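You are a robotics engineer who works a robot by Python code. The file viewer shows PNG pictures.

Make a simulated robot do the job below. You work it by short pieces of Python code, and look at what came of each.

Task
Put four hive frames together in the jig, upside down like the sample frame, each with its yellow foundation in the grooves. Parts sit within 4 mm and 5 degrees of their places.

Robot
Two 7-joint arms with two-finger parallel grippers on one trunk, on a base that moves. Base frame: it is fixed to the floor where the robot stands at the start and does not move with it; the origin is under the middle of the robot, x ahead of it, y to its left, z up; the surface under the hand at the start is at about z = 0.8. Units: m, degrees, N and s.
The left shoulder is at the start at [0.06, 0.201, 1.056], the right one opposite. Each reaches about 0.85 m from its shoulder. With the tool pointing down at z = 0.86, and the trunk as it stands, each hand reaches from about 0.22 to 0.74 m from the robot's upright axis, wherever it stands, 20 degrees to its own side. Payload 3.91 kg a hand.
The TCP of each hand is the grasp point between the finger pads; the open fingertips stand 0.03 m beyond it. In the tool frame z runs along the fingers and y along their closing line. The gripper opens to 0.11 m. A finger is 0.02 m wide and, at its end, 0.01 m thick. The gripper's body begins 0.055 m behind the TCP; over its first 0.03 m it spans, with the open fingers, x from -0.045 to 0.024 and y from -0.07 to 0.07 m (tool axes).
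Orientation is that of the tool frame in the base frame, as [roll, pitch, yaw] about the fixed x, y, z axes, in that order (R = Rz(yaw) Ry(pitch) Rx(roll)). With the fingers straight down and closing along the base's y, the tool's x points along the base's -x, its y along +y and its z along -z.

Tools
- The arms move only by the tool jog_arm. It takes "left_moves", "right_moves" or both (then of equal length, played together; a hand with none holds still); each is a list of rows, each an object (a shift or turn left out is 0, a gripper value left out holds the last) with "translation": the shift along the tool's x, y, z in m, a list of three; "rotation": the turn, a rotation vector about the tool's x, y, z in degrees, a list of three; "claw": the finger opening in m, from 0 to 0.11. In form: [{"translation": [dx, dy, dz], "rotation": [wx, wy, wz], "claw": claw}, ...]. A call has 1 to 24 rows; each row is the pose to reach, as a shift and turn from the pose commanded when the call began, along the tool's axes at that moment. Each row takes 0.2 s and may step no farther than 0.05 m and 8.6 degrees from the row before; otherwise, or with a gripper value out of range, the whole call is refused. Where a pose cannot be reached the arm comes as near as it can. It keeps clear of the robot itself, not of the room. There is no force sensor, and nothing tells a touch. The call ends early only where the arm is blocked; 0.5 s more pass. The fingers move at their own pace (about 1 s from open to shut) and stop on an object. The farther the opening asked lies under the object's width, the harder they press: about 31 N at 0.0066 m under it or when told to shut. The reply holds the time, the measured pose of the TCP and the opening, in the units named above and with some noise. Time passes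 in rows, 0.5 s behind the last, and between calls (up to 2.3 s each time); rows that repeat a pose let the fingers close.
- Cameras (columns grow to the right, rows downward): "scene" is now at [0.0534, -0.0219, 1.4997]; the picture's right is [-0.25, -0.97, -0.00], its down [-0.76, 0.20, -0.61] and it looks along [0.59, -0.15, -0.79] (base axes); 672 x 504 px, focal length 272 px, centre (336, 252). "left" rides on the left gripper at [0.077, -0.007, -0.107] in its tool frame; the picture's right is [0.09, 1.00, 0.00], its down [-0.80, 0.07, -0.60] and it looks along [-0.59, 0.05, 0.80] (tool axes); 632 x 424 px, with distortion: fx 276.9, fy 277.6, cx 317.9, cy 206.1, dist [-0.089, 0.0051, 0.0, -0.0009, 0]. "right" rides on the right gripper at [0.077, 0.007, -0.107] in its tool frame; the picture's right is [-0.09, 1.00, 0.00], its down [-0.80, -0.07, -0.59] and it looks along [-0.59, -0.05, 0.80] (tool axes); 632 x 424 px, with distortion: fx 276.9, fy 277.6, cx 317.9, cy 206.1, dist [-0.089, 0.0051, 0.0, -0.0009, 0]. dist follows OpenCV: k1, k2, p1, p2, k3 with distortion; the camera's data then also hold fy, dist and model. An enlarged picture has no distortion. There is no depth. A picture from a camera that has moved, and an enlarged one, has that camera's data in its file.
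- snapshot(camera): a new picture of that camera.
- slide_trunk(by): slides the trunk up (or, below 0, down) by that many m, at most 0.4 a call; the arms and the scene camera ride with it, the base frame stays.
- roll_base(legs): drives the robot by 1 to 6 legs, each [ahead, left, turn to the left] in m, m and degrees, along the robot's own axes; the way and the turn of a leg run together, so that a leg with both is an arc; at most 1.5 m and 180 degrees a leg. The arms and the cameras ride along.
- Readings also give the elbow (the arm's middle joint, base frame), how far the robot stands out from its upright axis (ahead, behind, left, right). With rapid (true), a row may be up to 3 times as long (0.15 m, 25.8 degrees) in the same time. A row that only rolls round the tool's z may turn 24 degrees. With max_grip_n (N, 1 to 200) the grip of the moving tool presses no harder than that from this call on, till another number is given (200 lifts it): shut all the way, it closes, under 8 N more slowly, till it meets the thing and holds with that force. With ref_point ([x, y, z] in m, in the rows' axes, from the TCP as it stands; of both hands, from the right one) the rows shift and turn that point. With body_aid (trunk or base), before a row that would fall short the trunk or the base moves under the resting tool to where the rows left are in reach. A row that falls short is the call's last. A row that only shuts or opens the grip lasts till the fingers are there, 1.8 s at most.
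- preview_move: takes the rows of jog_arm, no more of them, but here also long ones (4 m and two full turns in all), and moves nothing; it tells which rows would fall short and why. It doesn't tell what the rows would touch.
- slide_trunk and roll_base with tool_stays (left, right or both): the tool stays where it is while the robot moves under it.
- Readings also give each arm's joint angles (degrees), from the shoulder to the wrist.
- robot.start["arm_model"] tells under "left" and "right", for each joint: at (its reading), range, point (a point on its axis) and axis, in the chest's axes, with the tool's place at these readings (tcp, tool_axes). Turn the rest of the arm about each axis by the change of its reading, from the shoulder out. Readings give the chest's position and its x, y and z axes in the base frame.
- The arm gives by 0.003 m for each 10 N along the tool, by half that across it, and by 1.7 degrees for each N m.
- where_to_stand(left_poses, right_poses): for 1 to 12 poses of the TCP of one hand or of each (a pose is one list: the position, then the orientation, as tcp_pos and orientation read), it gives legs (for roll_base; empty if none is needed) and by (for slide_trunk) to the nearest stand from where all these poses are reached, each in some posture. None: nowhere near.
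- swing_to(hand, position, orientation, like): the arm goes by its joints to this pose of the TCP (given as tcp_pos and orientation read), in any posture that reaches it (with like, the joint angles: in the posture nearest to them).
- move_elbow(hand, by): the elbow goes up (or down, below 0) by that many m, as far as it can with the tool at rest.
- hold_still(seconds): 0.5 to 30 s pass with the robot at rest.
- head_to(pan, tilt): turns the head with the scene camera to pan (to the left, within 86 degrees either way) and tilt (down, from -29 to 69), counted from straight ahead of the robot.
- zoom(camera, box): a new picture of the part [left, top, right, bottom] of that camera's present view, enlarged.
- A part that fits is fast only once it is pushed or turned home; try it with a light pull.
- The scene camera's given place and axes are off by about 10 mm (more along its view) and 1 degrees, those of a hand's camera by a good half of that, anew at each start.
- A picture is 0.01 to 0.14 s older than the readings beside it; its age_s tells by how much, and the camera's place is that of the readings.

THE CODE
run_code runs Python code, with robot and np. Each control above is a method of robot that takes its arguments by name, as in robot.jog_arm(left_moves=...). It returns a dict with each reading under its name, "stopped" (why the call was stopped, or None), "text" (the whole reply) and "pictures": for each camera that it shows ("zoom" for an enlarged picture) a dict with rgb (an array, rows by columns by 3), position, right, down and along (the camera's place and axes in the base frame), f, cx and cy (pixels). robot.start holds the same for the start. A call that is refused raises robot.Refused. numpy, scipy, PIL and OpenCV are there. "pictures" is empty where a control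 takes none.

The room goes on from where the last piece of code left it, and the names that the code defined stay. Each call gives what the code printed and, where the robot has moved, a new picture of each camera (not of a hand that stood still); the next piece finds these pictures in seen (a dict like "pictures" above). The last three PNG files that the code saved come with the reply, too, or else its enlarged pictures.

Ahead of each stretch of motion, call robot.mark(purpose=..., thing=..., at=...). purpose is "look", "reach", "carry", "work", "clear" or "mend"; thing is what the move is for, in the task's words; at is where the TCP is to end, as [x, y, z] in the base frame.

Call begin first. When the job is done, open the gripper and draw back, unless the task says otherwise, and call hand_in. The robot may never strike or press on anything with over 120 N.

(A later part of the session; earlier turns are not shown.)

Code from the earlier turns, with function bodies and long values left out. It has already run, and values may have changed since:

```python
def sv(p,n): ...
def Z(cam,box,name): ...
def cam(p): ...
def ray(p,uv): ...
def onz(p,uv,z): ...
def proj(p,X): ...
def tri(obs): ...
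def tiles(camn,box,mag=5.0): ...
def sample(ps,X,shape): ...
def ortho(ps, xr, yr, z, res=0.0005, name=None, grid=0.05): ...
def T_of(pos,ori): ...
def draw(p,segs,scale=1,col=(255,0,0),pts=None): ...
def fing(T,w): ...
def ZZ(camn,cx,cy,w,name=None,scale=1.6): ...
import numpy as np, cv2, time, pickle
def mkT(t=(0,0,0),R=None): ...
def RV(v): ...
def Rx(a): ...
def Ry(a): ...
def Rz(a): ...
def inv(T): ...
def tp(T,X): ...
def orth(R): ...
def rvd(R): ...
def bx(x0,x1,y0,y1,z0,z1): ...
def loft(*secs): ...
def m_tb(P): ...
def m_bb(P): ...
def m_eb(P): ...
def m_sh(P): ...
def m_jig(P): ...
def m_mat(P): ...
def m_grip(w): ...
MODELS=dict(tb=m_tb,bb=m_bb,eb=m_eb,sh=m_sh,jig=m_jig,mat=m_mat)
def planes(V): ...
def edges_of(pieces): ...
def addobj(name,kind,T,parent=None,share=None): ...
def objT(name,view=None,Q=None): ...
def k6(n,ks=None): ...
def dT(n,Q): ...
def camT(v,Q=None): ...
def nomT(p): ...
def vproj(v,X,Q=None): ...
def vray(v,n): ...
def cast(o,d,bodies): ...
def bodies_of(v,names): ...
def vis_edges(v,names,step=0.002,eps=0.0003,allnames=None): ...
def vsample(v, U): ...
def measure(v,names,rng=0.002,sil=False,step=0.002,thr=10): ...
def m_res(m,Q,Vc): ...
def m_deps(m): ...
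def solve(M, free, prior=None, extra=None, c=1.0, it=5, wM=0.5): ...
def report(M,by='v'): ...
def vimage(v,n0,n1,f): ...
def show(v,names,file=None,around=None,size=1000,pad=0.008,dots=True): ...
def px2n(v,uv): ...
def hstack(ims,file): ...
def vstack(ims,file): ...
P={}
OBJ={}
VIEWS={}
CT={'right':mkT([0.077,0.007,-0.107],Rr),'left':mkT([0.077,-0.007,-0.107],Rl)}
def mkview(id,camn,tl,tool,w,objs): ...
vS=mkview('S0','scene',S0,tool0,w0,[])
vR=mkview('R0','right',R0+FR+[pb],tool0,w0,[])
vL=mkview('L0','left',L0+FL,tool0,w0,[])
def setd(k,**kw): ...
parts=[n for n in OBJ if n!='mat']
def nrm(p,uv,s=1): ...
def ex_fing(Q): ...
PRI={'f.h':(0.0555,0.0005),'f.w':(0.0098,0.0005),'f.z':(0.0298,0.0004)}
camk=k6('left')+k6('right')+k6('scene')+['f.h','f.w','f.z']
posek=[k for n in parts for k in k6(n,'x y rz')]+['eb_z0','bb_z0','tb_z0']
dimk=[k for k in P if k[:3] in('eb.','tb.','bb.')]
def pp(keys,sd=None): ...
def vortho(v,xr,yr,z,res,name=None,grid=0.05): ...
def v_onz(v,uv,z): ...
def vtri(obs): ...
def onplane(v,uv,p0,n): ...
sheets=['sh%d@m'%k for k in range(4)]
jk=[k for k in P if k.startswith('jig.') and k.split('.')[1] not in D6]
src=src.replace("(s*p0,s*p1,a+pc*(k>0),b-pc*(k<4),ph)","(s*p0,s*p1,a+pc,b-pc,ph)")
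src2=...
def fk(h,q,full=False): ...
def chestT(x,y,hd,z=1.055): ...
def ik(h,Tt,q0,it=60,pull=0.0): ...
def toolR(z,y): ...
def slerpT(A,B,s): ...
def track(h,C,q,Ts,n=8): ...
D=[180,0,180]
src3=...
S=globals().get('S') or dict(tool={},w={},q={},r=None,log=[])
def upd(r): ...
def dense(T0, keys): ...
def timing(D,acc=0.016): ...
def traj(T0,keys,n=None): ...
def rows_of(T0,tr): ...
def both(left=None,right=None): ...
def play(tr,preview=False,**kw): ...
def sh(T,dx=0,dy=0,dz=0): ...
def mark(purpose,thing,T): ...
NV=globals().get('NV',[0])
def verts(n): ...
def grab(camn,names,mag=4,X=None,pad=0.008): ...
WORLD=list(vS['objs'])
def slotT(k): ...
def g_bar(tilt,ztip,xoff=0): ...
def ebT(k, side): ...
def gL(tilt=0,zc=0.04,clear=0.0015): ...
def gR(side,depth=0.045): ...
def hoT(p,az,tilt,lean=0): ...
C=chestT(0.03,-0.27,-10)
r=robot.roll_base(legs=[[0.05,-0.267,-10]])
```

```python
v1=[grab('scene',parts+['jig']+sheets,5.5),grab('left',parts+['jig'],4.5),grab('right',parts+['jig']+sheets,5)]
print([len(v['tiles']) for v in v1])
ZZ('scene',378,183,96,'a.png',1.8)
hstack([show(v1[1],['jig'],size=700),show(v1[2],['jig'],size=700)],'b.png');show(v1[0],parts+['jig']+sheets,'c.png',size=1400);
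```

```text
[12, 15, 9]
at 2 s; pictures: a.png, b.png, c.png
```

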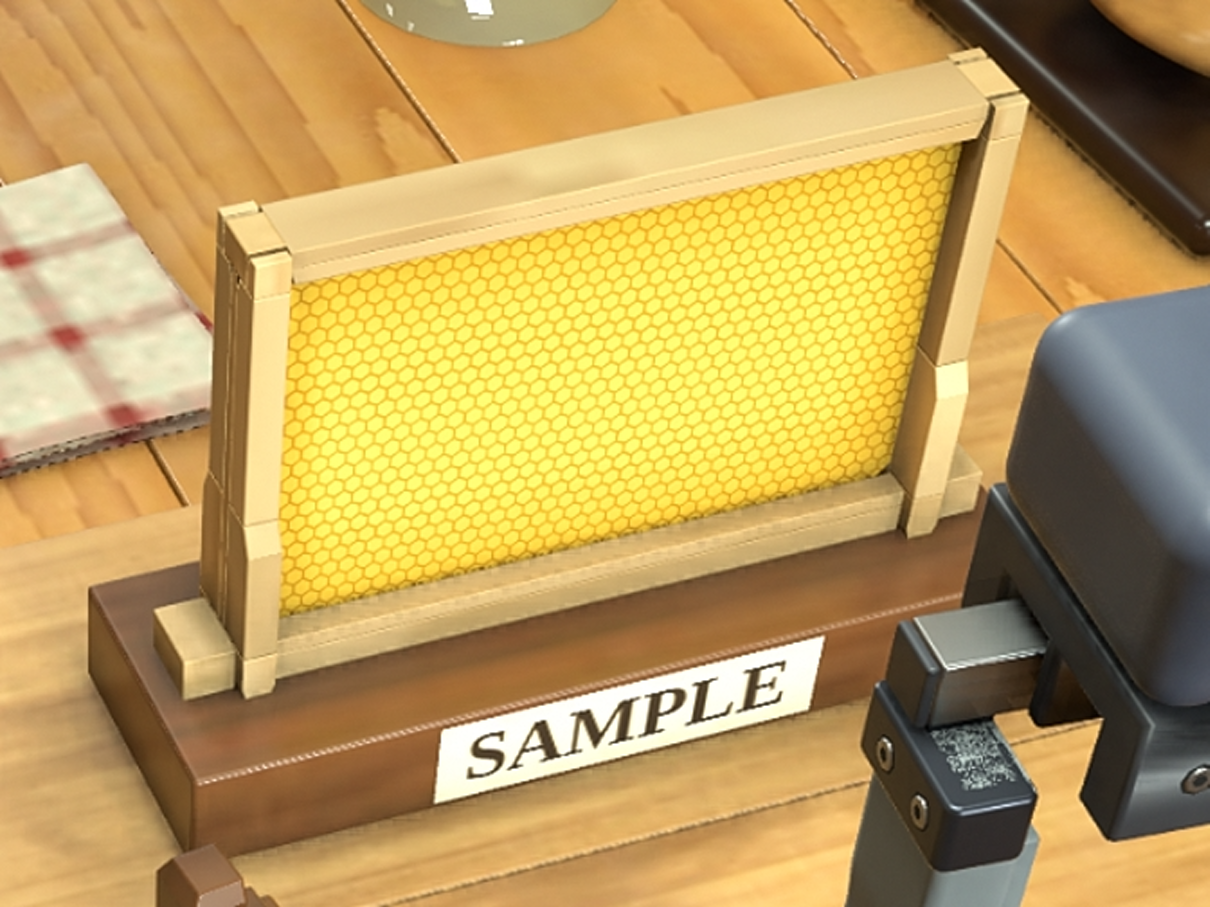

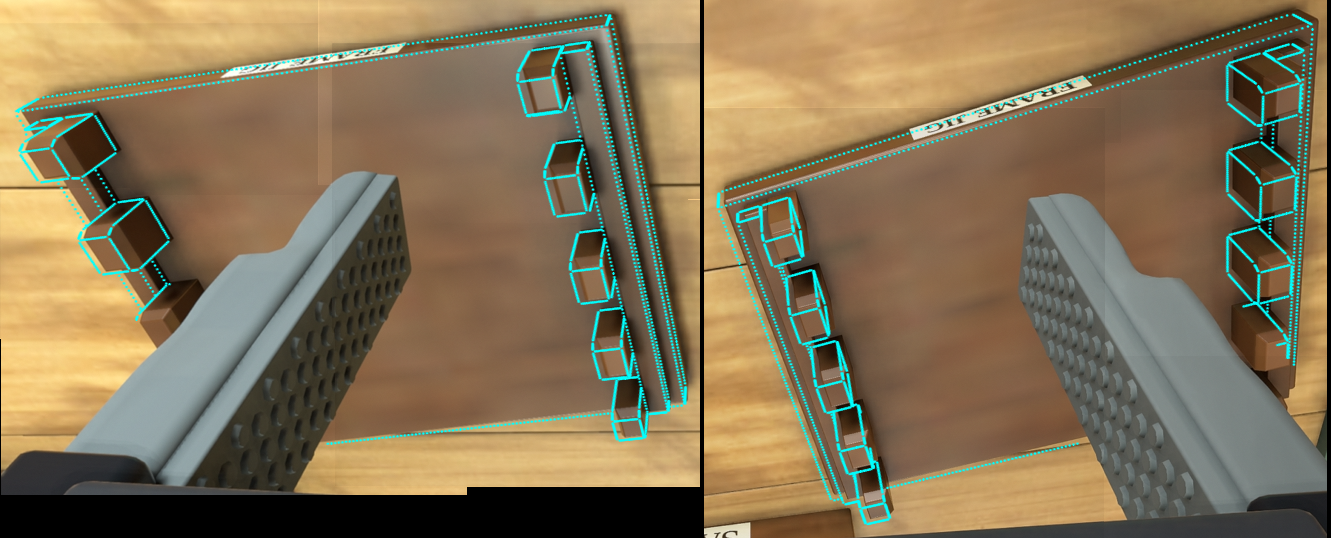

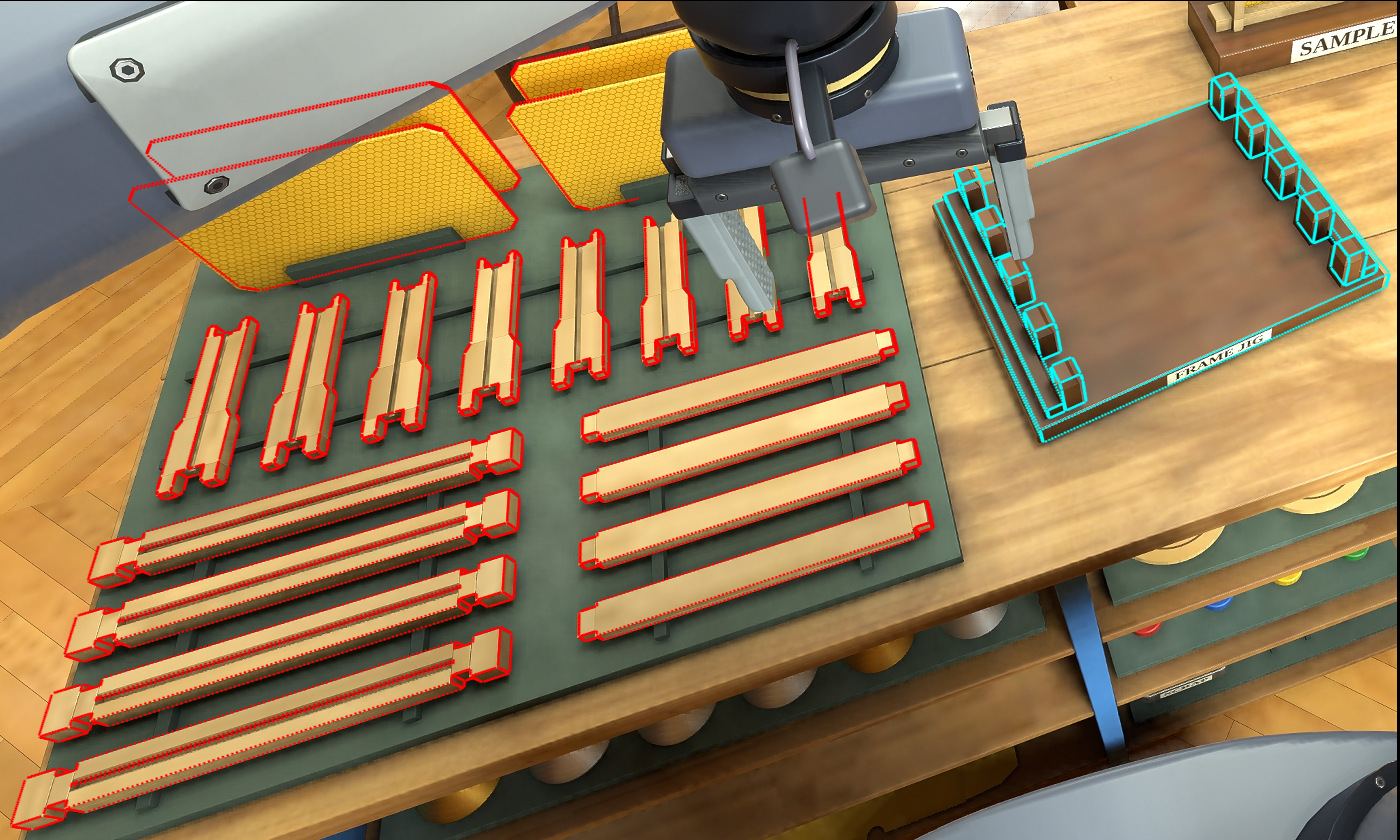

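```python
src4=r'''
def vprior(vs,sp=0.0012,sr=0.15):
    pr={}
    for v in vs:
        for k in 'xyz':pr[v['id']+'.'+k]=(0,sp);pr[v['id']+'.r'+k]=(0,np.radians(sr))
    return pr
def vkeys(vs): return [k for v in vs for k in k6(v['id'])]
def hold(keys,sp=0.003,sr=1.0): return {k:(P.get(k,0),np.radians(sr) if k.split('.')[-1] in('rx','ry','rz') else sp) for k in keys}
def locate(v,names,rngs=(0.004,0.0025,0.0015,0.001),thr=6):
    for rng in rngs:
        M=measure(v,names,rng,step=0.003,thr=thr);zm=np.median(np.concatenate([m['z'] for m in M]))
        sd=solve(M,vkeys([v]),vprior([v]),c=max(rng*200,0.15)/zm,it=3,wM=zm)
    return M
'''
open('lib4.py','w').write(src4);exec(src4)
setd('eb',gd=3.5);setd('tb',gw=4.5,gd=4);setd('bb',H=13.5)
for k in('eb.gd','tb.gw','tb.gd','bb.H'):PRI[k]=(P[k],0.001)
allv=[vS,vR,vL]+v1
for v in v1: locate(v,parts+['jig'])
shk=[k for n in sheets for k in k6(n,'x y rz')]+['sh_z0','sh.W','sh.H','sh.c','sh.c2']
for k in['sh.W','sh.H','sh.c','sh.c2','sh.T']:PRI[k]=(P[k],0.002)
for rng in(0.002,0.0012,0.001):
    M=sum([measure(v,parts+['jig']+sheets,rng,step=0.003,thr=6) for v in allv],[])
    free=camk+posek+dimk+jk+k6('jig','x y z rz')+vkeys(allv)+shk
    sd=solve(M,free,{**hold(posek+shk),**PRI,**vprior(allv)},ex_fing,c=max(rng*400,0.4),it=3,wM=0.5);report(M)
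pp(camk,sd);pp(dimk);pp(jk+k6('jig','x y z rz'));pp(['eb_z0','bb_z0','tb_z0']+shk);pp(vkeys(allv))
```

```text
S0 n3580 0.11mm | R0 n3493 0.09mm | L0 n3336 0.11mm | S1 n4633 0.11mm | L2 n3743 0.11mm | R3 n2192 0.10mm
S0 n3546 0.08mm | R0 n3506 0.08mm | L0 n3198 0.09mm | S1 n4572 0.08mm | L2 n3722 0.09mm | R3 n2262 0.09mm
S0 n3522 0.08mm | R0 n3498 0.08mm | L0 n3178 0.08mm | S1 n4544 0.08mm | L2 n3692 0.08mm | R3 n2235 0.08mm
left.x=-0.56(0.34), left.y=-1.84(0.39), left.z=3.24(0.96), left.rx=-0.03(0.11), left.ry=0.17(0.11), left.rz=0.10(0.07), right.x=5.14(0.34), right.y=-3.55(0.39), right.z=-0.88(0.99), right.rx=-0.15(0.11), right.ry=-0.23(0.11), right.rz=0.43(0.07), scene.x=-7.48(1.18), scene.y=-2.07(1.19), scene.z=16.63(1.45), scene.rx=0.34(0.11), scene.ry=-0.32(0.12), scene.rz=-0.16(0.12), f.h=55.55(0.34), f.w=9.63(0.09), f.z=29.71(0.39)
eb.L=141.28, eb.T=9.57, eb.W1=35.30, eb.W2=27.28, eb.f1=14.33, eb.g1=16.69, eb.z1=50.45, eb.z2=58.72, eb.f2=10.02, eb.g2=16.63, eb.gw=4.17, eb.gd=3.21, eb.cz=3.27, eb.cy=1.69, eb.cx=1.10, eb.c2=1.66, tb.L=253.35, tb.W=25.30, tb.H=13.78, tb.Li=201.11, tb.nl=10.58, tb.nw=16.32, tb.gw=6.83, tb.gd=4.93, bb.L=221.57, bb.W=22.29, bb.H=9.98, bb.Li=200.36, bb.tw=16.24, bb.th=9.69
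jig.L=300.57, jig.W=237.53, jig.H=18.97, jig.r0=128.08, jig.r1=140.79, jig.rw=225.34, jig.rh=11.71, jig.p0=111.65, jig.p1=127.58, jig.pw=25.90, jig.pe=20.91, jig.ph=36.23, jig.pc=2.82, jig.pcz=5.86, jig.pit=52.38, jig.x=561.18, jig.y=-483.97, jig.z=816.96, jig.rz=0.00
eb_z0=819.18, bb_z0=824.02, tb_z0=814.32, sh0@m.x=788.97, sh0@m.y=-152.54, sh0@m.rz=-0.08, sh1@m.x=836.24, sh1@m.y=-156.59, sh1@m.rz=-0.06, sh2@m.x=810.87, sh2@m.y=98.20, sh2@m.rz=0.26, sh3@m.x=857.89, sh3@m.y=94.03, sh3@m.rz=0.17, sh_z0=807.02, sh.W=206.40, sh.H=125.03, sh.c=9.50, sh.c2=9.46
S0.x=-1.00, S0.y=0.26, S0.z=0.16, S0.rx=-0.00, S0.ry=-0.02, S0.rz=-0.00, R0.x=0.46, R0.y=-1.34, R0.z=1.42, R0.rx=0.02, R0.ry=-0.08, R0.rz=0.11, L0.x=1.31, L0.y=0.38, L0.z=-0.98, L0.rx=-0.02, L0.ry=-0.01, L0.rz=0.10, S1.x=0.83, S1.y=-0.30, S1.z=0.22, S1.rx=0.01, S1.ry=0.01, S1.rz=-0.00, L2.x=-0.73, L2.y=0.65, L2.z=-1.15, L2.rx=-0.03, L2.ry=0.06, L2.rz=0.10, R3.x=-1.72, R3.y=1.13, R3.z=0.90, R3.rx=-0.05, R3.ry=-0.02, R3.rz=-0.06
at 2 s; pictures: none, as the robot has not moved
```

```python
src5=r'''
def toolT(v,h,Q=None):
    Q=Q or P;pv=v.get('pv',{}).get(h)
    return v['tool'][h] if pv is None else pv['T']@dT(h,Q)@dT(pv['id'],Q)@inv(CT[h]@dT(h,Q))
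def objT(name,view=None,Q=None):
    Q=Q or P;o=OBJ[name];k=o['keys']
    T=mkT([Q[k['x']],Q[k['y']],Q[k['z']]],RV([Q[k['rx']],Q[k['ry']],Q[k['rz']]])@o['R0'])
    if o['parent'] and view is not None:T=toolT(view,o['parent'],Q)@T
    return T
def m_deps(m):
    o=OBJ[m['n']];d=set(o['keys'].values())|set(k6(m['v']['cam']))|set(k6(m['v']['id']))
    pv=m['v'].get('pv',{}).get(o['parent'])
    if pv is not None:d|=set(k6(pv['id']))|set(k6(pv['cam']))
    return d|{k for k in P if k.startswith(o['kind']+'.')}
def bodies_of(v,names):
    return [(objT(n,v),MODELS[OBJ[n]['kind']](P)) for n in names]+[(toolT(v,h),m_grip(v['w'][h])) for h in('left','right')]
def link(vs):
    pv={v['cam']:v for v in vs if v['cam']!='scene'}
    for v in vs:v['pv']=pv
    return vs
def adopt(v):
    h=v['cam'];T=camT(v)@inv(CT[h]@dT(h,P));G=S['tool'][h]
    print('  %s seen off its aim by mm %s deg %s'%(h,((T[:3,3]-G[:3,3])*1000).round(1),rvd(T[:3,:3]@G[:3,:3].T).round(2)));S['tool'][h]=T
def play(tr,preview=False,**kw):
    n=max(len(t) for t in tr.values());tr={h:t+[t[-1]]*(n-len(t)) for h,t in tr.items()}
    a={h+'_moves':rows_of(S['tool'][h],t) for h,t in tr.items()}
    if preview:
        r=robot.preview_move(**a);print(n,'rows;',r['text']);return r
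    old=dict(S['tool']);r=robot.jog_arm(**a,**kw);upd(r);S['read']=dict(S['tool']);S['tool']=old;bad=False
    for h,t in tr.items():
        T=S['read'][h];G=t[-1][0];e=(T[:3,3]-G[:3,3])*1000;er=rvd(T[:3,:3]@G[:3,:3].T)
        print('%s n=%d aim %s read-aim mm %s deg %s w=%.4f q=%s'%(h,n,G[:3,3].round(4),e.round(1),er.round(1),S['w'][h],S['q'][h].round(0)))
        if np.abs(e).max()>6 or np.abs(er).max()>2 or r['stopped']:S['tool'][h]=T;bad=True
        else:S['tool'][h]=G.copy()
    if bad:raise RuntimeError('off aim or stopped: '+r['text'])
    return r
def shut(tr,w=0.0): return tr+[(tr[-1][0],w)]
def near(v,kinds=None):
    out=[]
    for n in v['objs']:
        if OBJ[n]['parent'] or n=='mat' or (kinds and OBJ[n]['kind'] not in kinds):continue
        out.append(n)
    return out
'''
open('lib5.py','w').write(src5);exec(src5)
link([vS,vR,vL]);link(v1);adopt(v1[1]);adopt(v1[2])
MALL=list(M)
GT=g_bar(15,0.002)
A=objT('tb3@m')@GT;B=slotT(3)@GT
tr=both(left=[dict(T=sh(A,dz=0.06),claw=0.04)]);play(tr,True)
play({'left':[(T,None) for T in (sh(A,dz=.06),A,sh(A,dz=.07),sh(B,dz=.07),B)]},True);
```

```text
left seen off its aim by mm [-0.1 -0.6  1.4] deg [ 0.1  -0.04 -0.05]
  right seen off its aim by mm [ 1.  -2.1  0. ] deg [-0.06 -0.04  0.04]
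14 rows; every row is in reach
5 rows; every row is in reach
at 2 s; pictures: scene
```

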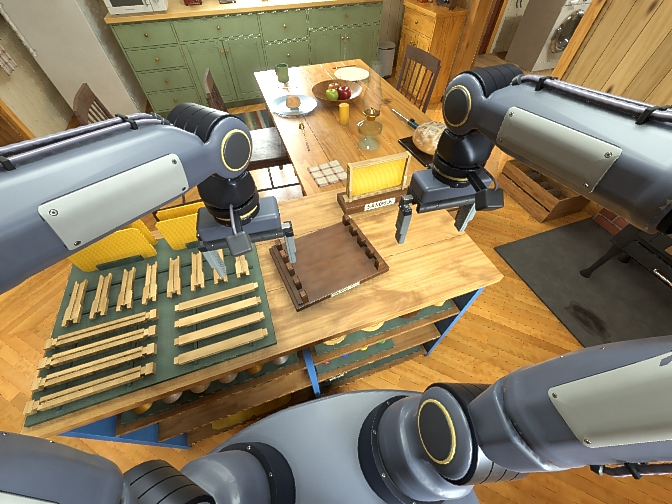

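```python
mark('reach','top bar 1',A)
play(tr)
v2=link([grab('left',['tb3@m','tb2@m','tb1@m','bb3@m','bb2@m','eb3@m','eb4@m','eb5@m'],3)])
M=locate(v2[0],parts);report(M);adopt(v2[0]);pp(vkeys(v2))
show(v2[0],parts,'a.png',around=np.vstack([verts('tb3@m')[:8],verts('tb2@m')[:8],verts('eb4@m'),verts('bb3@m')[8:]]),size=1300);
```

```text
left n=14 aim [0.5856 0.1356 0.9079] read-aim mm [ 0.6  1.9 -1.1] deg [-0.2  0.2  0. ] w=0.0404 q=[  36.   40.   -1.   67.   -3.   69. -121.]
L4 n1391 0.10mm
  left seen off its aim by mm [ 1.6  4.3 -2.9] deg [-0.2   0.14  0.02]
L4.x=0.91, L4.y=-2.95, L4.z=-0.82, L4.rx=-0.03, L4.ry=0.05, L4.rz=0.10
at 6 s; pictures: scene, left, a.png
```

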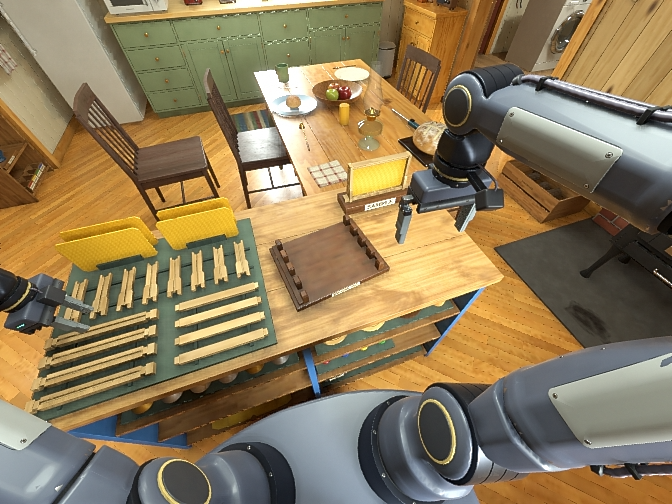

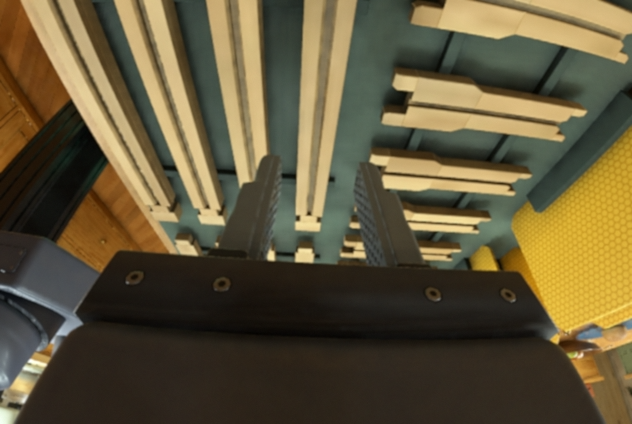

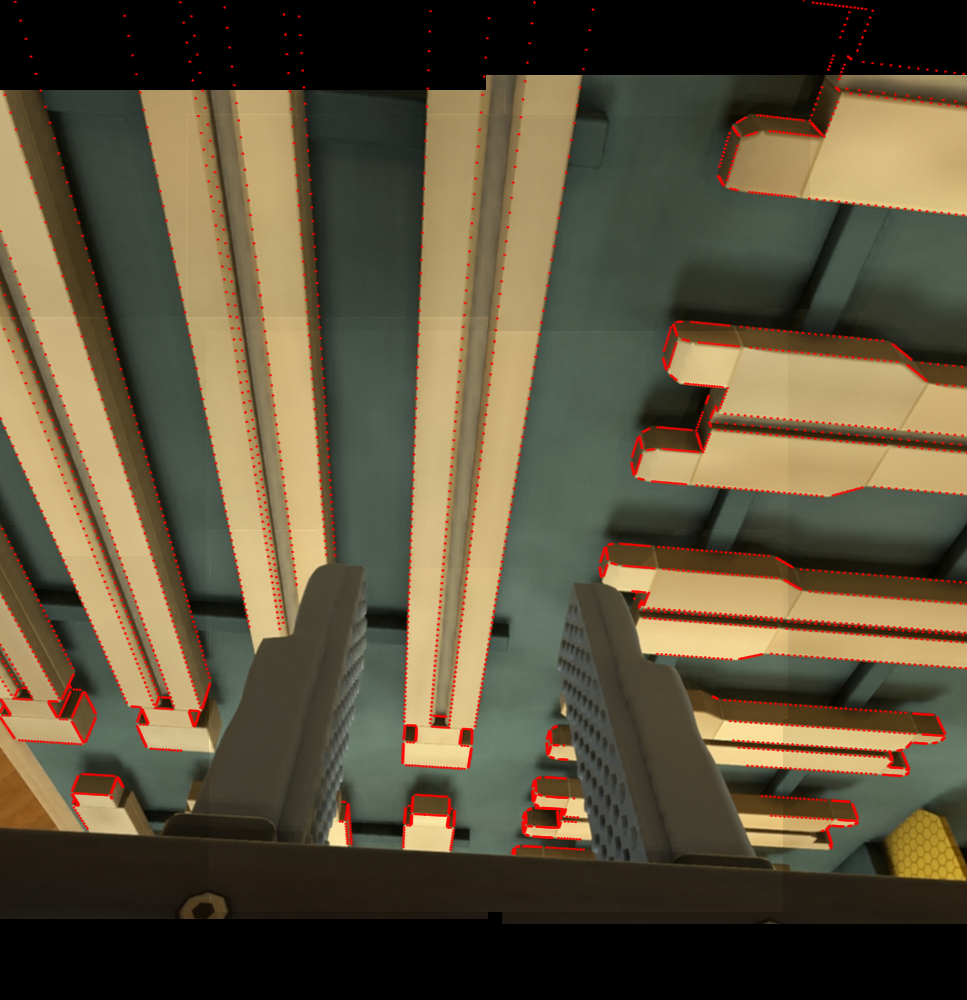

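```python
src=src.replace("bx(-Li/2,Li/2,s*gw/2,s*W/2,0,H)]","loft((-Li/2,Li/2,s*0.002,s*W/2,0),(-Li/2,Li/2,s*0.002,s*W/2,H-0.0025),(-Li/2,Li/2,s*gw/2,s*W/2,H))]").replace("[bx(-Li/2,Li/2,-gw/2,gw/2,0,H-gd)]","[bx(-Li/2,Li/2,-0.002,0.002,0,H-gd)]")
def reload():
    for i,s in enumerate((src,src2,src3,src4,src5)):exec(s,globals());open('lib%d.py'%(i+1),'w').write(s)
reload()
fz=[ZZ('left',262,178,80),ZZ('left',372,184,80)]
def tipshow(p,h,w,sy,s=1.5):
    im=cv2.resize(np.asarray(p['rgb'],np.uint8),None,fx=s,fy=s,interpolation=cv2.INTER_CUBIC);im=np.clip(im*1.8,0,255).astype(np.uint8)
    for sx in(1,-1):
        q=tp(inv(CT[h]@dT(h,P)),[sx*P['f.w'],sy*(w/2+P['f.h']-0.055),P['f.z']])[0];u=(q[:2]/q[2]*p['f']+[p['cx'],p['cy']])*s;print(sy,sx,u.round(1))
        cv2.circle(im,tuple(u.round().astype(int)),3,(255,0,0),-1)
    return im
hstack([tipshow(fz[0],'left',0.04,-1),tipshow(fz[1],'left',0.04,1)],'a.png')
```

```text
-1 1 [707.3  66.4]
-1 -1 [704.1 425.7]
1 1 [308.4  65.4]
1 -1 [240.9 414.2]
at 6 s; pictures: a.png
```

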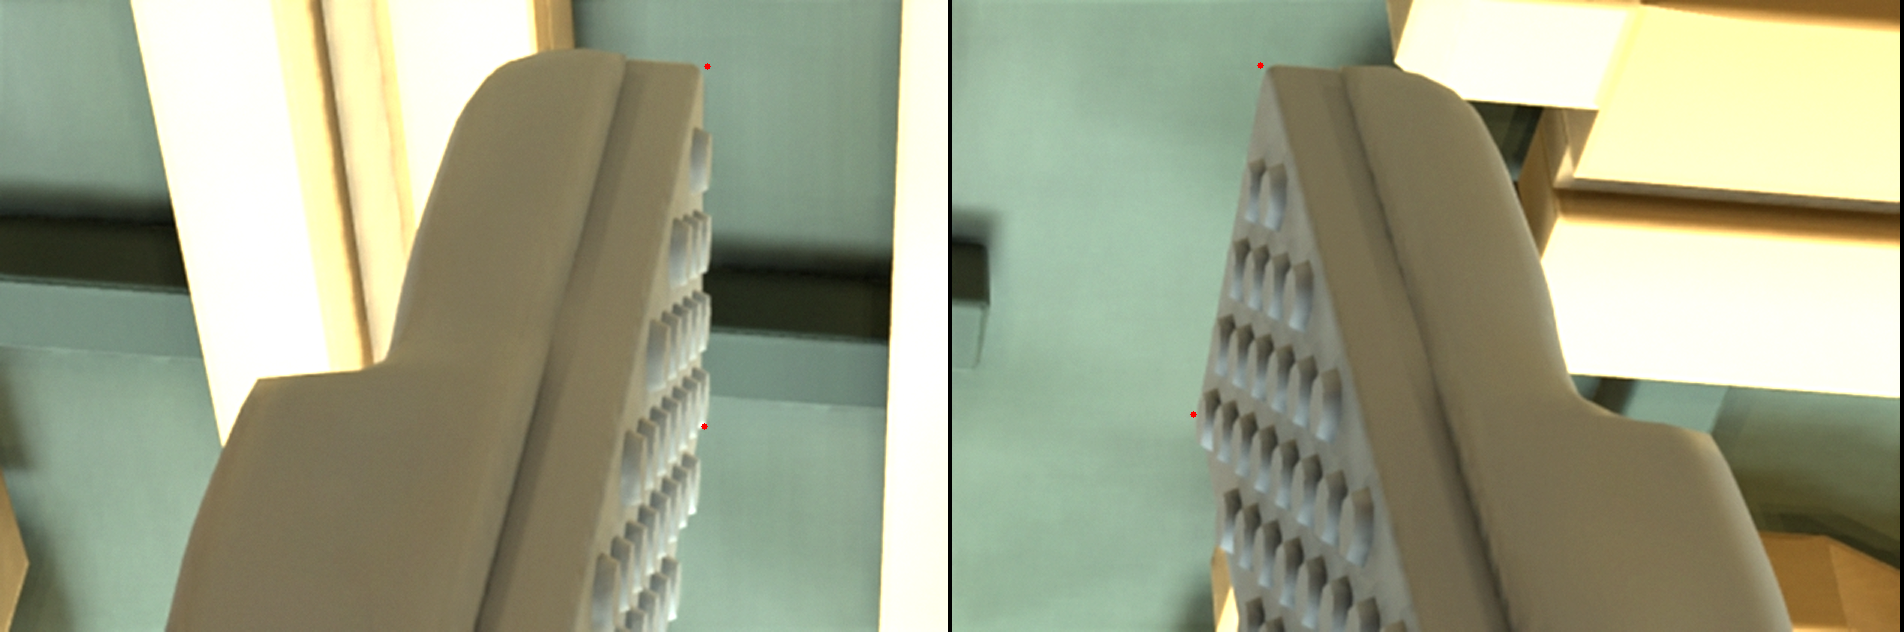

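```python
FP2=[('left',fz[0],(700,65),1,-1,0.0401),('left',fz[1],(316,66),1,1,0.0401)]
ex_f0=ex_fing
def ex_fing2(Q):
    r=[]
    for h,p,uv,sx,sy,w in FP2:
        q=tp(inv(CT[h]@dT(h,Q)),[sx*Q['f.w'],sy*(Q['f.h']-0.055+w/2),Q['f.z']])[0];r+=list((q[:2]/q[2]-nrm(p,uv,1.5))/0.001)
    return np.r_[ex_f0(Q),r]
allv+=v2
for k in dimk+jk:PRI[k]=(P[k],0.001)
def glob(rngs=(0.0012,0.001),vs=None):
    for rng in rngs:
        M=sum([measure(v,[n for n in parts+['jig']+sheets if n in v['objs']],rng,step=0.004,thr=6) for v in allv],[])
        free=camk+posek+dimk+jk+k6('jig','x y z rz')+vkeys(allv)+shk
        sd=solve(M,free,{**hold(posek+shk),**PRI,**vprior(allv,0.001,0.1)},ex_fing2,c=0.5,it=3,wM=0.4)
    report(M);return M,sd
MALL,sd=glob()
pp(camk,sd);pp(dimk);pp(k6('jig','x y z rz'));pp(['eb_z0','bb_z0','tb_z0','sh_z0']);pp(vkeys(allv))
S['tool']['left']=tr['left'][-1][0].copy();adopt(v2[0]);print(objT('tb3@m')[:3,3],S['r']['left_tcp_pos'])
```

```text
S0 n2780 0.07mm | R0 n2781 0.07mm | L0 n2599 0.07mm | S1 n3608 0.08mm | L2 n3006 0.08mm | R3 n1805 0.07mm | L4 n1223 0.07mm
left.x=-0.72(0.21), left.y=-1.86(0.30), left.z=2.03(0.57), left.rx=-0.09(0.07), left.ry=0.21(0.07), left.rz=0.14(0.06), right.x=5.25(0.26), right.y=-3.53(0.34), right.z=-2.04(0.56), right.rx=-0.18(0.08), right.ry=-0.25(0.08), right.rz=0.44(0.06), scene.x=-7.14(1.05), scene.y=-2.26(1.11), scene.z=16.25(1.08), scene.rx=0.36(0.09), scene.ry=-0.35(0.09), scene.rz=-0.16(0.08), f.h=55.98(0.15), f.w=9.71(0.07), f.z=29.73(0.39)
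eb.L=140.97, eb.T=9.60, eb.W1=35.26, eb.W2=27.25, eb.f1=14.30, eb.g1=16.61, eb.z1=50.33, eb.z2=58.52, eb.f2=10.02, eb.g2=16.58, eb.gw=4.05, eb.gd=3.18, eb.cz=3.17, eb.cy=1.68, eb.cx=1.11, eb.c2=1.60, tb.L=252.86, tb.W=25.26, tb.H=13.78, tb.Li=200.73, tb.nl=10.55, tb.nw=16.31, tb.gw=6.91, tb.gd=4.93, bb.L=221.08, bb.W=22.26, bb.H=9.89, bb.Li=199.78, bb.tw=16.22, bb.th=9.63
jig.x=560.40, jig.y=-483.30, jig.z=818.95, jig.rz=0.01
eb_z0=821.27, bb_z0=826.05, tb_z0=816.33, sh_z0=809.17
S0.x=-0.62, S0.y=0.17, S0.z=0.13, S0.rx=-0.00, S0.ry=-0.02, S0.rz=-0.00, R0.x=0.38, R0.y=-1.09, R0.z=1.46, R0.rx=0.03, R0.ry=-0.04, R0.rz=0.10, L0.x=0.80, L0.y=0.45, L0.z=-1.07, L0.rx=-0.00, L0.ry=-0.02, L0.rz=0.05, S1.x=0.51, S1.y=-0.21, S1.z=0.13, S1.rx=0.01, S1.ry=0.02, S1.rz=-0.00, L2.x=-0.46, L2.y=0.77, L2.z=-1.15, L2.rx=-0.01, L2.ry=0.03, L2.rz=0.05, R3.x=-1.06, R3.y=1.19, R3.z=0.72, R3.rx=-0.05, R3.ry=0.00, R3.rz=-0.07, L4.x=0.03, L4.y=-1.19, L4.z=-0.14, L4.rx=0.01, L4.ry=0.01, L4.rz=0.05
  left seen off its aim by mm [ 0.6  2.8 -1.9] deg [-0.17  0.2   0.02]
[0.58393232 0.12736048 0.81633027] [0.5845, 0.1352, 0.9074]
at 6 s; pictures: none, as the robot has not moved
```

```python
A=objT('tb3@m')@GT
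mark('reach','top bar 1',A)
play({'left':shut(traj(S['tool']['left'],[dict(T=A,v=0.02)]))})
v3=link([grab('left',['tb3@m','tb2@m','tb1@m','tb0@m','eb5@m','eb6@m'],3)])
M=locate(v3[0],[n for n in parts if n!='tb3@m']);report(M);pp(vkeys(v3));adopt(v3[0])
show(v3[0],parts,'a.png',around=tp(S['tool']['left'],[[0.06,-0.07,0.02],[0.06,0.07,0.02],[-0.07,0.07,0.02],[-0.07,-0.07,0.02]]),size=1000);
```

```text
left n=5 aim [0.5846 0.1351 0.8499] read-aim mm [ 0.1 -3.7  1.3] deg [-0.1 -0.2 -0. ] w=0.0243 q=[  38.   45.   -0.   69.   -3.   62. -122.]
L5 n857 0.21mm
L5.x=0.22, L5.y=-2.29, L5.z=-0.67, L5.rx=0.06, L5.ry=-0.05, L5.rz=-0.06
  left seen off its aim by mm [ 0.2 -1.7 -0.2] deg [-0.   -0.08 -0.04]
at 8 s; pictures: scene, left, a.png
```

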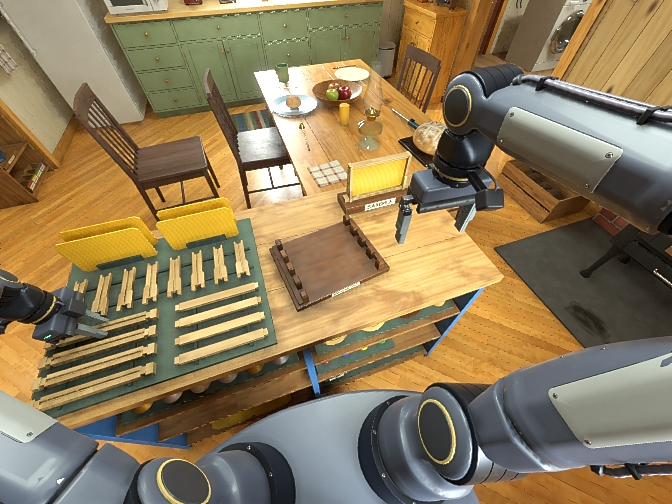

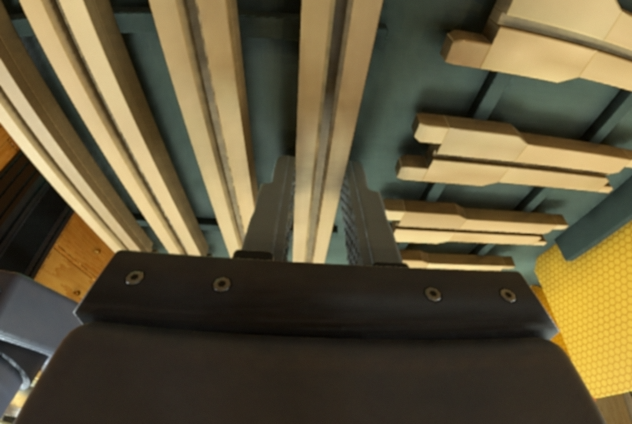

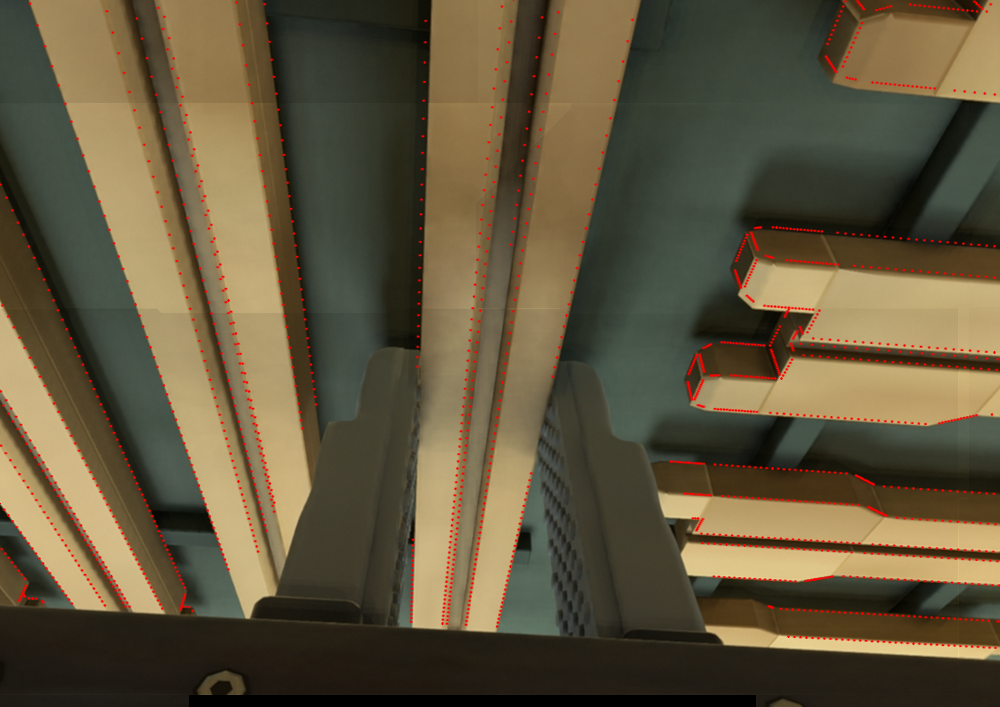

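```python
v3[0]['objs']=[n for n in v3[0]['objs'] if n!='tb3@m']
addobj('tb3@h','tb',inv(S['tool']['left'])@objT('tb3@m'),parent='left');v3[0]['objs'].append('tb3@h')
allv+=v3
MALL,sd=glob((0.0015,0.001,0.0008))
pp(camk,sd);pp(dimk);pp(k6('jig','x y z rz'));pp(['eb_z0','bb_z0','tb_z0','sh_z0']);pp(vkeys(allv))
for v in(v2[0],v3[0]):print(toolT(v,'left')[:3,3].round(4),rvd(toolT(v,'left')[:3,:3]@A[:3,:3].T).round(2))
for n in parts:print(n,objT(n)[:3,3].round(4),end=' ')
show(v3[0],parts[:8]+['tb2@m','tb1@m','tb3@h'],'a.png',around=tp(S['tool']['left'],[[0.06,-0.07,0.02],[0.06,0.13,0.02],[-0.07,0.13,0.02],[-0.07,-0.07,0.02]]),size=1200);
```

```text
S0 n2744 0.07mm | R0 n2738 0.08mm | L0 n2542 0.07mm | S1 n3556 0.08mm | L2 n2941 0.07mm | R3 n1772 0.07mm | L4 n1211 0.06mm | L5 n821 0.05mm
left.x=-0.75(0.19), left.y=-1.78(0.29), left.z=1.71(0.56), left.rx=-0.08(0.06), left.ry=0.22(0.06), left.rz=0.17(0.05), right.x=5.28(0.26), right.y=-3.46(0.34), right.z=-2.32(0.55), right.rx=-0.17(0.08), right.ry=-0.26(0.08), right.rz=0.44(0.06), scene.x=-7.04(1.04), scene.y=-2.48(1.10), scene.z=16.25(1.08), scene.rx=0.36(0.09), scene.ry=-0.32(0.09), scene.rz=-0.15(0.08), f.h=56.06(0.15), f.w=9.73(0.07), f.z=29.67(0.38)
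eb.L=140.77, eb.T=9.63, eb.W1=35.23, eb.W2=27.23, eb.f1=14.29, eb.g1=16.55, eb.z1=50.28, eb.z2=58.42, eb.f2=10.04, eb.g2=16.56, eb.gw=3.98, eb.gd=3.15, eb.cz=3.13, eb.cy=1.71, eb.cx=1.15, eb.c2=1.59, tb.L=252.55, tb.W=25.23, tb.H=13.83, tb.Li=200.50, tb.nl=10.54, tb.nw=16.29, tb.gw=6.94, tb.gd=4.95, bb.L=220.85, bb.W=22.24, bb.H=9.88, bb.Li=199.59, bb.tw=16.20, bb.th=9.63
jig.x=559.85, jig.y=-483.43, jig.z=819.80, jig.rz=-0.01
eb_z0=822.08, bb_z0=826.87, tb_z0=817.08, sh_z0=810.00
S0.x=-0.53, S0.y=0.14, S0.z=0.21, S0.rx=-0.00, S0.ry=-0.02, S0.rz=-0.00, R0.x=0.15, R0.y=-1.03, R0.z=1.34, R0.rx=0.03, R0.ry=-0.05, R0.rz=0.10, L0.x=0.31, L0.y=0.48, L0.z=-1.09, L0.rx=-0.00, L0.ry=-0.05, L0.rz=0.04, S1.x=0.42, S1.y=-0.18, S1.z=0.05, S1.rx=0.01, S1.ry=0.01, S1.rz=-0.00, L2.x=-0.66, L2.y=0.76, L2.z=-1.27, L2.rx=-0.02, L2.ry=0.00, L2.rz=0.04, R3.x=-1.09, R3.y=1.18, R3.z=0.59, R3.rx=-0.05, R3.ry=0.00, R3.rz=-0.06, L4.x=-0.33, L4.y=-0.21, L4.z=0.57, L4.rx=-0.00, L4.ry=-0.01, L4.rz=0.05, L5.x=-0.11, L5.y=-1.67, L5.z=-1.30, L5.rx=0.03, L5.ry=0.03, L5.rz=0.05
[0.5858 0.1372 0.9063] [-0.17  0.22 -0.01]
[0.5847 0.1335 0.8506] [-0.04 -0.21 -0.04]
eb0@m [ 0.5956 -0.2328  0.8221] eb1@m [ 0.6011 -0.1699  0.8221] eb2@m [ 0.6065 -0.1068  0.8221] eb3@m [ 0.612  -0.0438  0.8221] eb4@m [0.6175 0.0193 0.8221] eb5@m [0.6229 0.0823 0.8221] eb6@m [0.6284 0.1454 0.8221] eb7@m [0.6339 0.2084 0.8221] bb0@m [ 0.415  -0.1411  0.8269] tb0@m [0.4394 0.139  0.8171] bb1@m [ 0.4631 -0.1452  0.8269] tb1@m [0.4875 0.1349 0.8171] bb2@m [ 0.5111 -0.1494  0.8269] tb2@m [0.5355 0.1307 0.8171] bb3@m [ 0.5592 -0.1536  0.8269] tb3@m [0.5835 0.1266 0.8171]
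at 8 s; pictures: a.png
```

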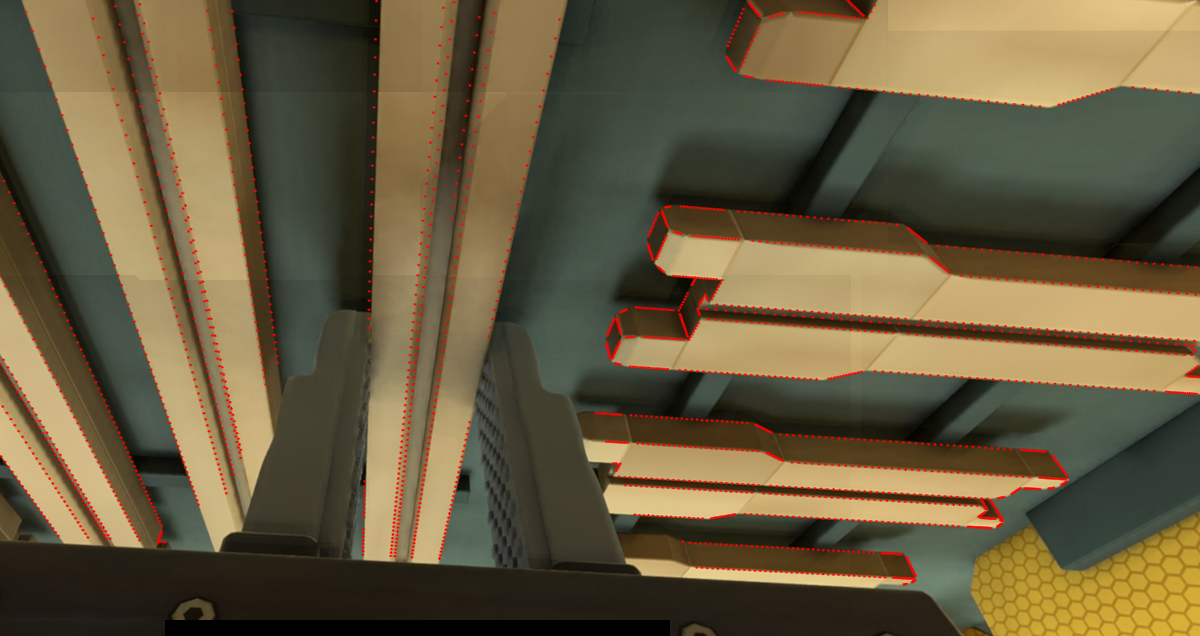

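```python
def take(old,new,h,T=None):
    kind=OBJ[old]['kind'];W=objT(old,dict(tool=S['tool']))
    addobj(new,kind,inv(S['tool'][h])@W if T is None else T,parent=h);WORLD.remove(old);WORLD.append(new)
def put(old,new,T=None):
    addobj(new,OBJ[old]['kind'],objT(old,dict(tool=S['tool'])) if T is None else T);WORLD.remove(old);WORLD.append(new)
def fitobj(vs,n,ks,rngs=(0.002,0.001,0.0007),sp=0.002,sr=1.0,thr=8):
    keys=k6(n,ks);pr=hold(keys,sp,sr)
    for rng in rngs:
        M=sum([measure(v,[n],rng,thr=thr) for v in vs],[]);zm=np.median(np.concatenate([m['z'] for m in M]))
        sd=solve(M,keys,pr,c=max(rng*200,0.15)/zm,it=3,wM=zm)
    report(M,'n');return sd
P['mat.z']=0.81;P['mat.H']=0.01
S['tool']['left']=toolT(v3[0],'left');S['tool']['right']=toolT(v1[2],'right')
take('tb3@m','tb3@h','left');sd=fitobj(v3,'tb3@h','y rx rz');pp(k6('tb3@h'),sd)
print((inv(objT('tb3@h'))@inv(GT)).round(4))
B=slotT(3)@inv(objT('tb3@h'));T=S['tool']['left']
mark('carry','top bar 1',B)
play(both(left=[dict(T=sh(T,dz=0.075),r=0.05,v=0.035),dict(T=sh(B,dz=0.075),r=0.025),dict(T=sh(B,dz=0.046),v=0.025)]))
v4=link([grab('left',['jig','tb3@h'],3),grab('scene',['jig','tb3@h'],6),grab('right',['jig','tb3@h'],5)])
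for v in v4:report(locate(v,['jig']))
pp(vkeys(v4));adopt(v4[0])
hstack([show(v,['jig','tb3@h'],size=900) for v in v4[1:]],'a.png');show(v4[0],['jig','tb3@h'],'b.png',size=1000);
```

```text
L5:tb3@h n155 0.06mm
tb3@h.x=1.92, tb3@h.y=-0.00(0.21), tb3@h.z=34.22, tb3@h.rx=0.06(0.82), tb3@h.ry=0.00, tb3@h.rz=0.11(0.24)
[[ 1.0e+00 -1.7e-03 -3.0e-04  8.0e-04]
 [ 1.7e-03  1.0e+00 -4.2e-03  0.0e+00]
 [ 4.0e-04  4.2e-03  1.0e+00 -0.0e+00]
 [ 0.0e+00  0.0e+00  0.0e+00  1.0e+00]]
left n=18 aim [ 0.6376 -0.4727  0.8994] read-aim mm [0.4 0.6 1.9] deg [ 0.1  0.2 -0. ] w=0.0244 q=[-23.  75.  -0.  39.  -7.  65. -52.]
L6 n210 0.18mm
S7 n786 0.17mm
R8 n619 0.19mm
L6.x=0.06, L6.y=0.24, L6.z=1.46, L6.rx=0.01, L6.ry=0.10, L6.rz=0.01, S7.x=0.02, S7.y=-0.28, S7.z=-0.07, S7.rx=0.00, S7.ry=0.04, S7.rz=-0.01, R8.x=-1.33, R8.y=-0.23, R8.z=1.06, R8.rx=0.02, R8.ry=-0.16, R8.rz=-0.13
  left seen off its aim by mm [ 0.9 -0.6  1.2] deg [0.09 0.12 0.05]
at 13 s; pictures: scene, left, a.png, b.png
```

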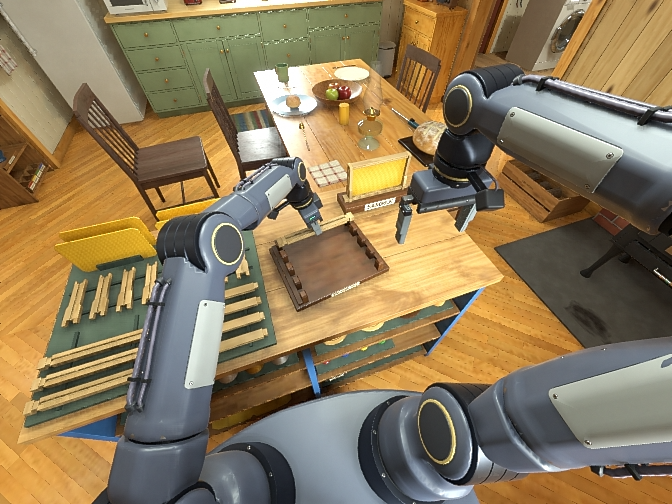

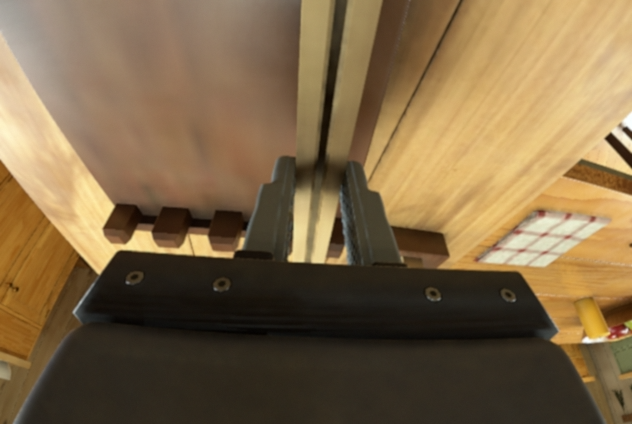

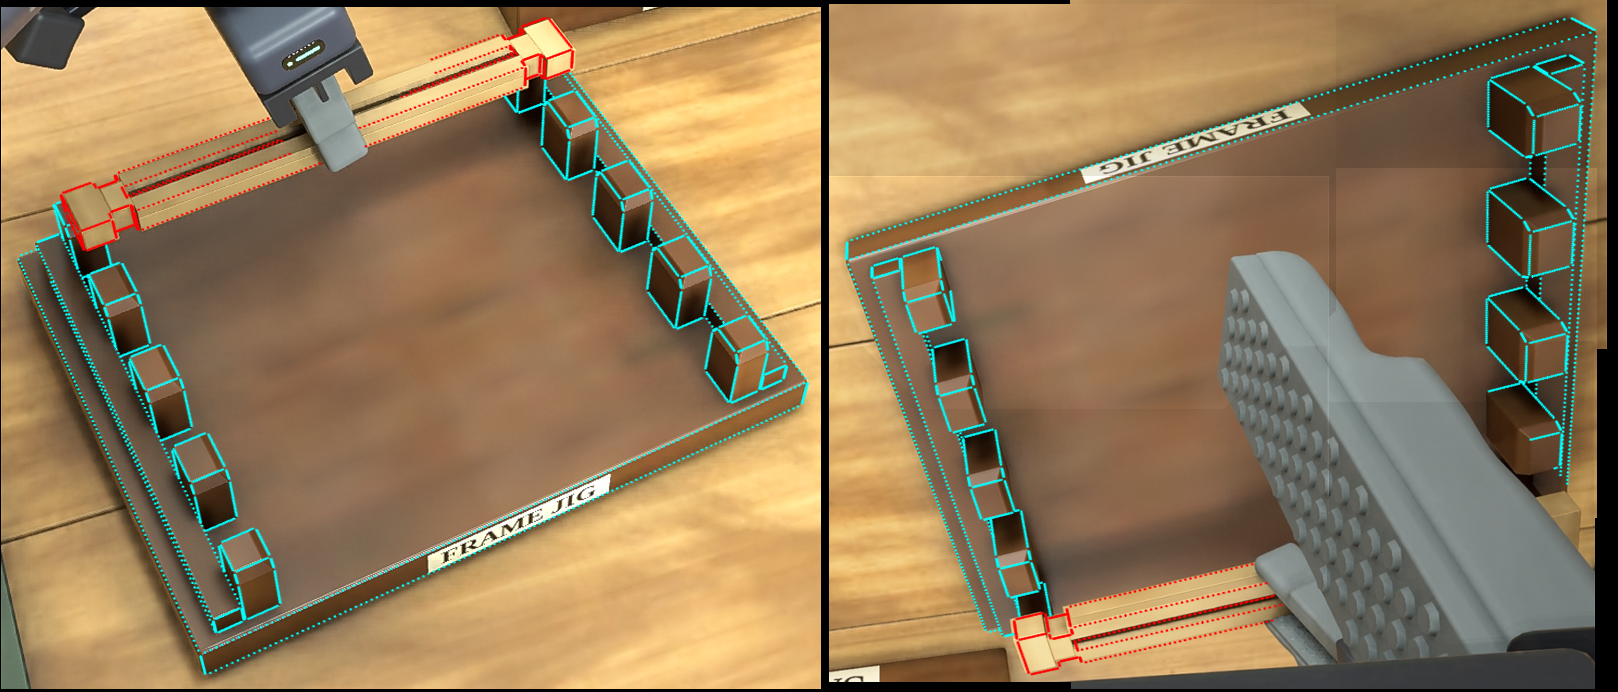

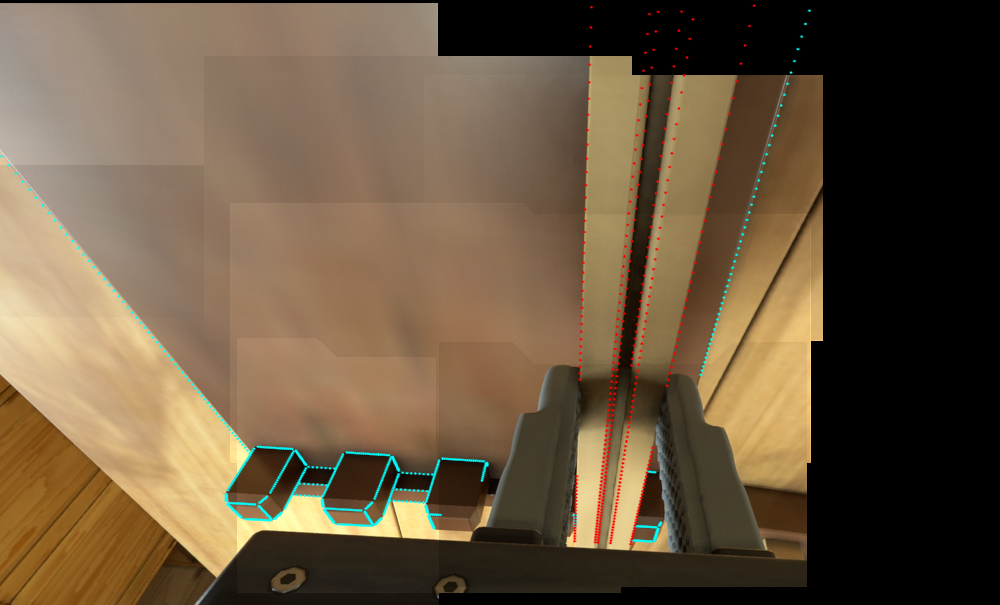

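```python
src4+=r'''
def joint(vs,statics,frees,rngs=(0.002,0.0012,0.0008),thr=6,pri=None):
    # frees: {name:(keys,sigma m,sigma deg)}
    pr=vprior(vs);keys=vkeys(vs)
    for n,(ks,sp,sr) in frees.items():keys+=k6(n,ks);pr.update(hold(k6(n,ks),sp,sr))
    if pri:pr.update(pri)
    for rng in rngs:
        M=sum([measure(v,[n for n in list(statics)+list(frees) if n in v['objs']],rng,step=0.0025,thr=thr) for v in vs if v['tiles']],[])
        sd=solve(M,keys,pr,c=max(rng*500,0.5),it=3,wM=0.4)
    report(M);return sd
def rel(T0,T,label=''):
    D=inv(T0)@T;print(label,'mm',(D[:3,3]*1000).round(1),'deg',rvd(D[:3,:3]).round(2));return D
'''
reload()
sd=joint(v4,['jig'],{'tb3@h':('x y z rx ry rz',0.0007,0.4)});pp(k6('tb3@h'),sd)
adopt(v4[0]);rel(slotT(3),objT('tb3@h',v4[0]),'bar in slot')
B=slotT(3)@inv(objT('tb3@h'))
mark('carry','top bar 1',B)
play(both(left=[dict(T=sh(B,dz=0.038),r=0.004,v=0.012),dict(T=sh(B,dz=0.0007),v=0.012)]))
v5=link([grab('left',['jig','tb3@h'],3),grab('scene',['jig','tb3@h'],6),grab('right',['jig','tb3@h'],5)])
for v in v5:locate(v,['jig'])
sd=joint(v5,['jig'],{'tb3@h':('x y z rx ry rz',0.0005,0.3)});adopt(v5[0]);rel(slotT(3),objT('tb3@h',v5[0]),'bar in slot')
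hstack([show(v,['jig','tb3@h'],size=900) for v in v5[1:]],'a.png');
```

```text
L6 n359 0.08mm | S7 n1189 0.17mm | R8 n882 0.18mm
tb3@h.x=1.40(0.38), tb3@h.y=-0.02(0.10), tb3@h.z=34.70(0.35), tb3@h.rx=0.02(0.35), tb3@h.ry=0.05(0.18), tb3@h.rz=0.14(0.11)
  left seen off its aim by mm [-0.1 -0.9 -0.4] deg [ 0.01 -0.01 -0.1 ]
bar in slot mm [ 2.2  0.6 46.4] deg [-0.05  0.16 -0.06]
left n=5 aim [ 0.6376 -0.4721  0.8544] read-aim mm [-0.2  0.6  0.4] deg [0.  0.1 0. ] w=0.0244 q=[-22.  78.  -0.  41.  -7.  60. -53.]
L9 n183 0.05mm | S10 n1157 0.15mm | R11 n889 0.19mm
  left seen off its aim by mm [-0.4  1.1 -0. ] deg [ 0.1   0.05 -0.05]
bar in slot mm [-0.9 -0.3  0.9] deg [-0.03 -0.02 -0.04]
at 15 s; pictures: scene, left, a.png
```

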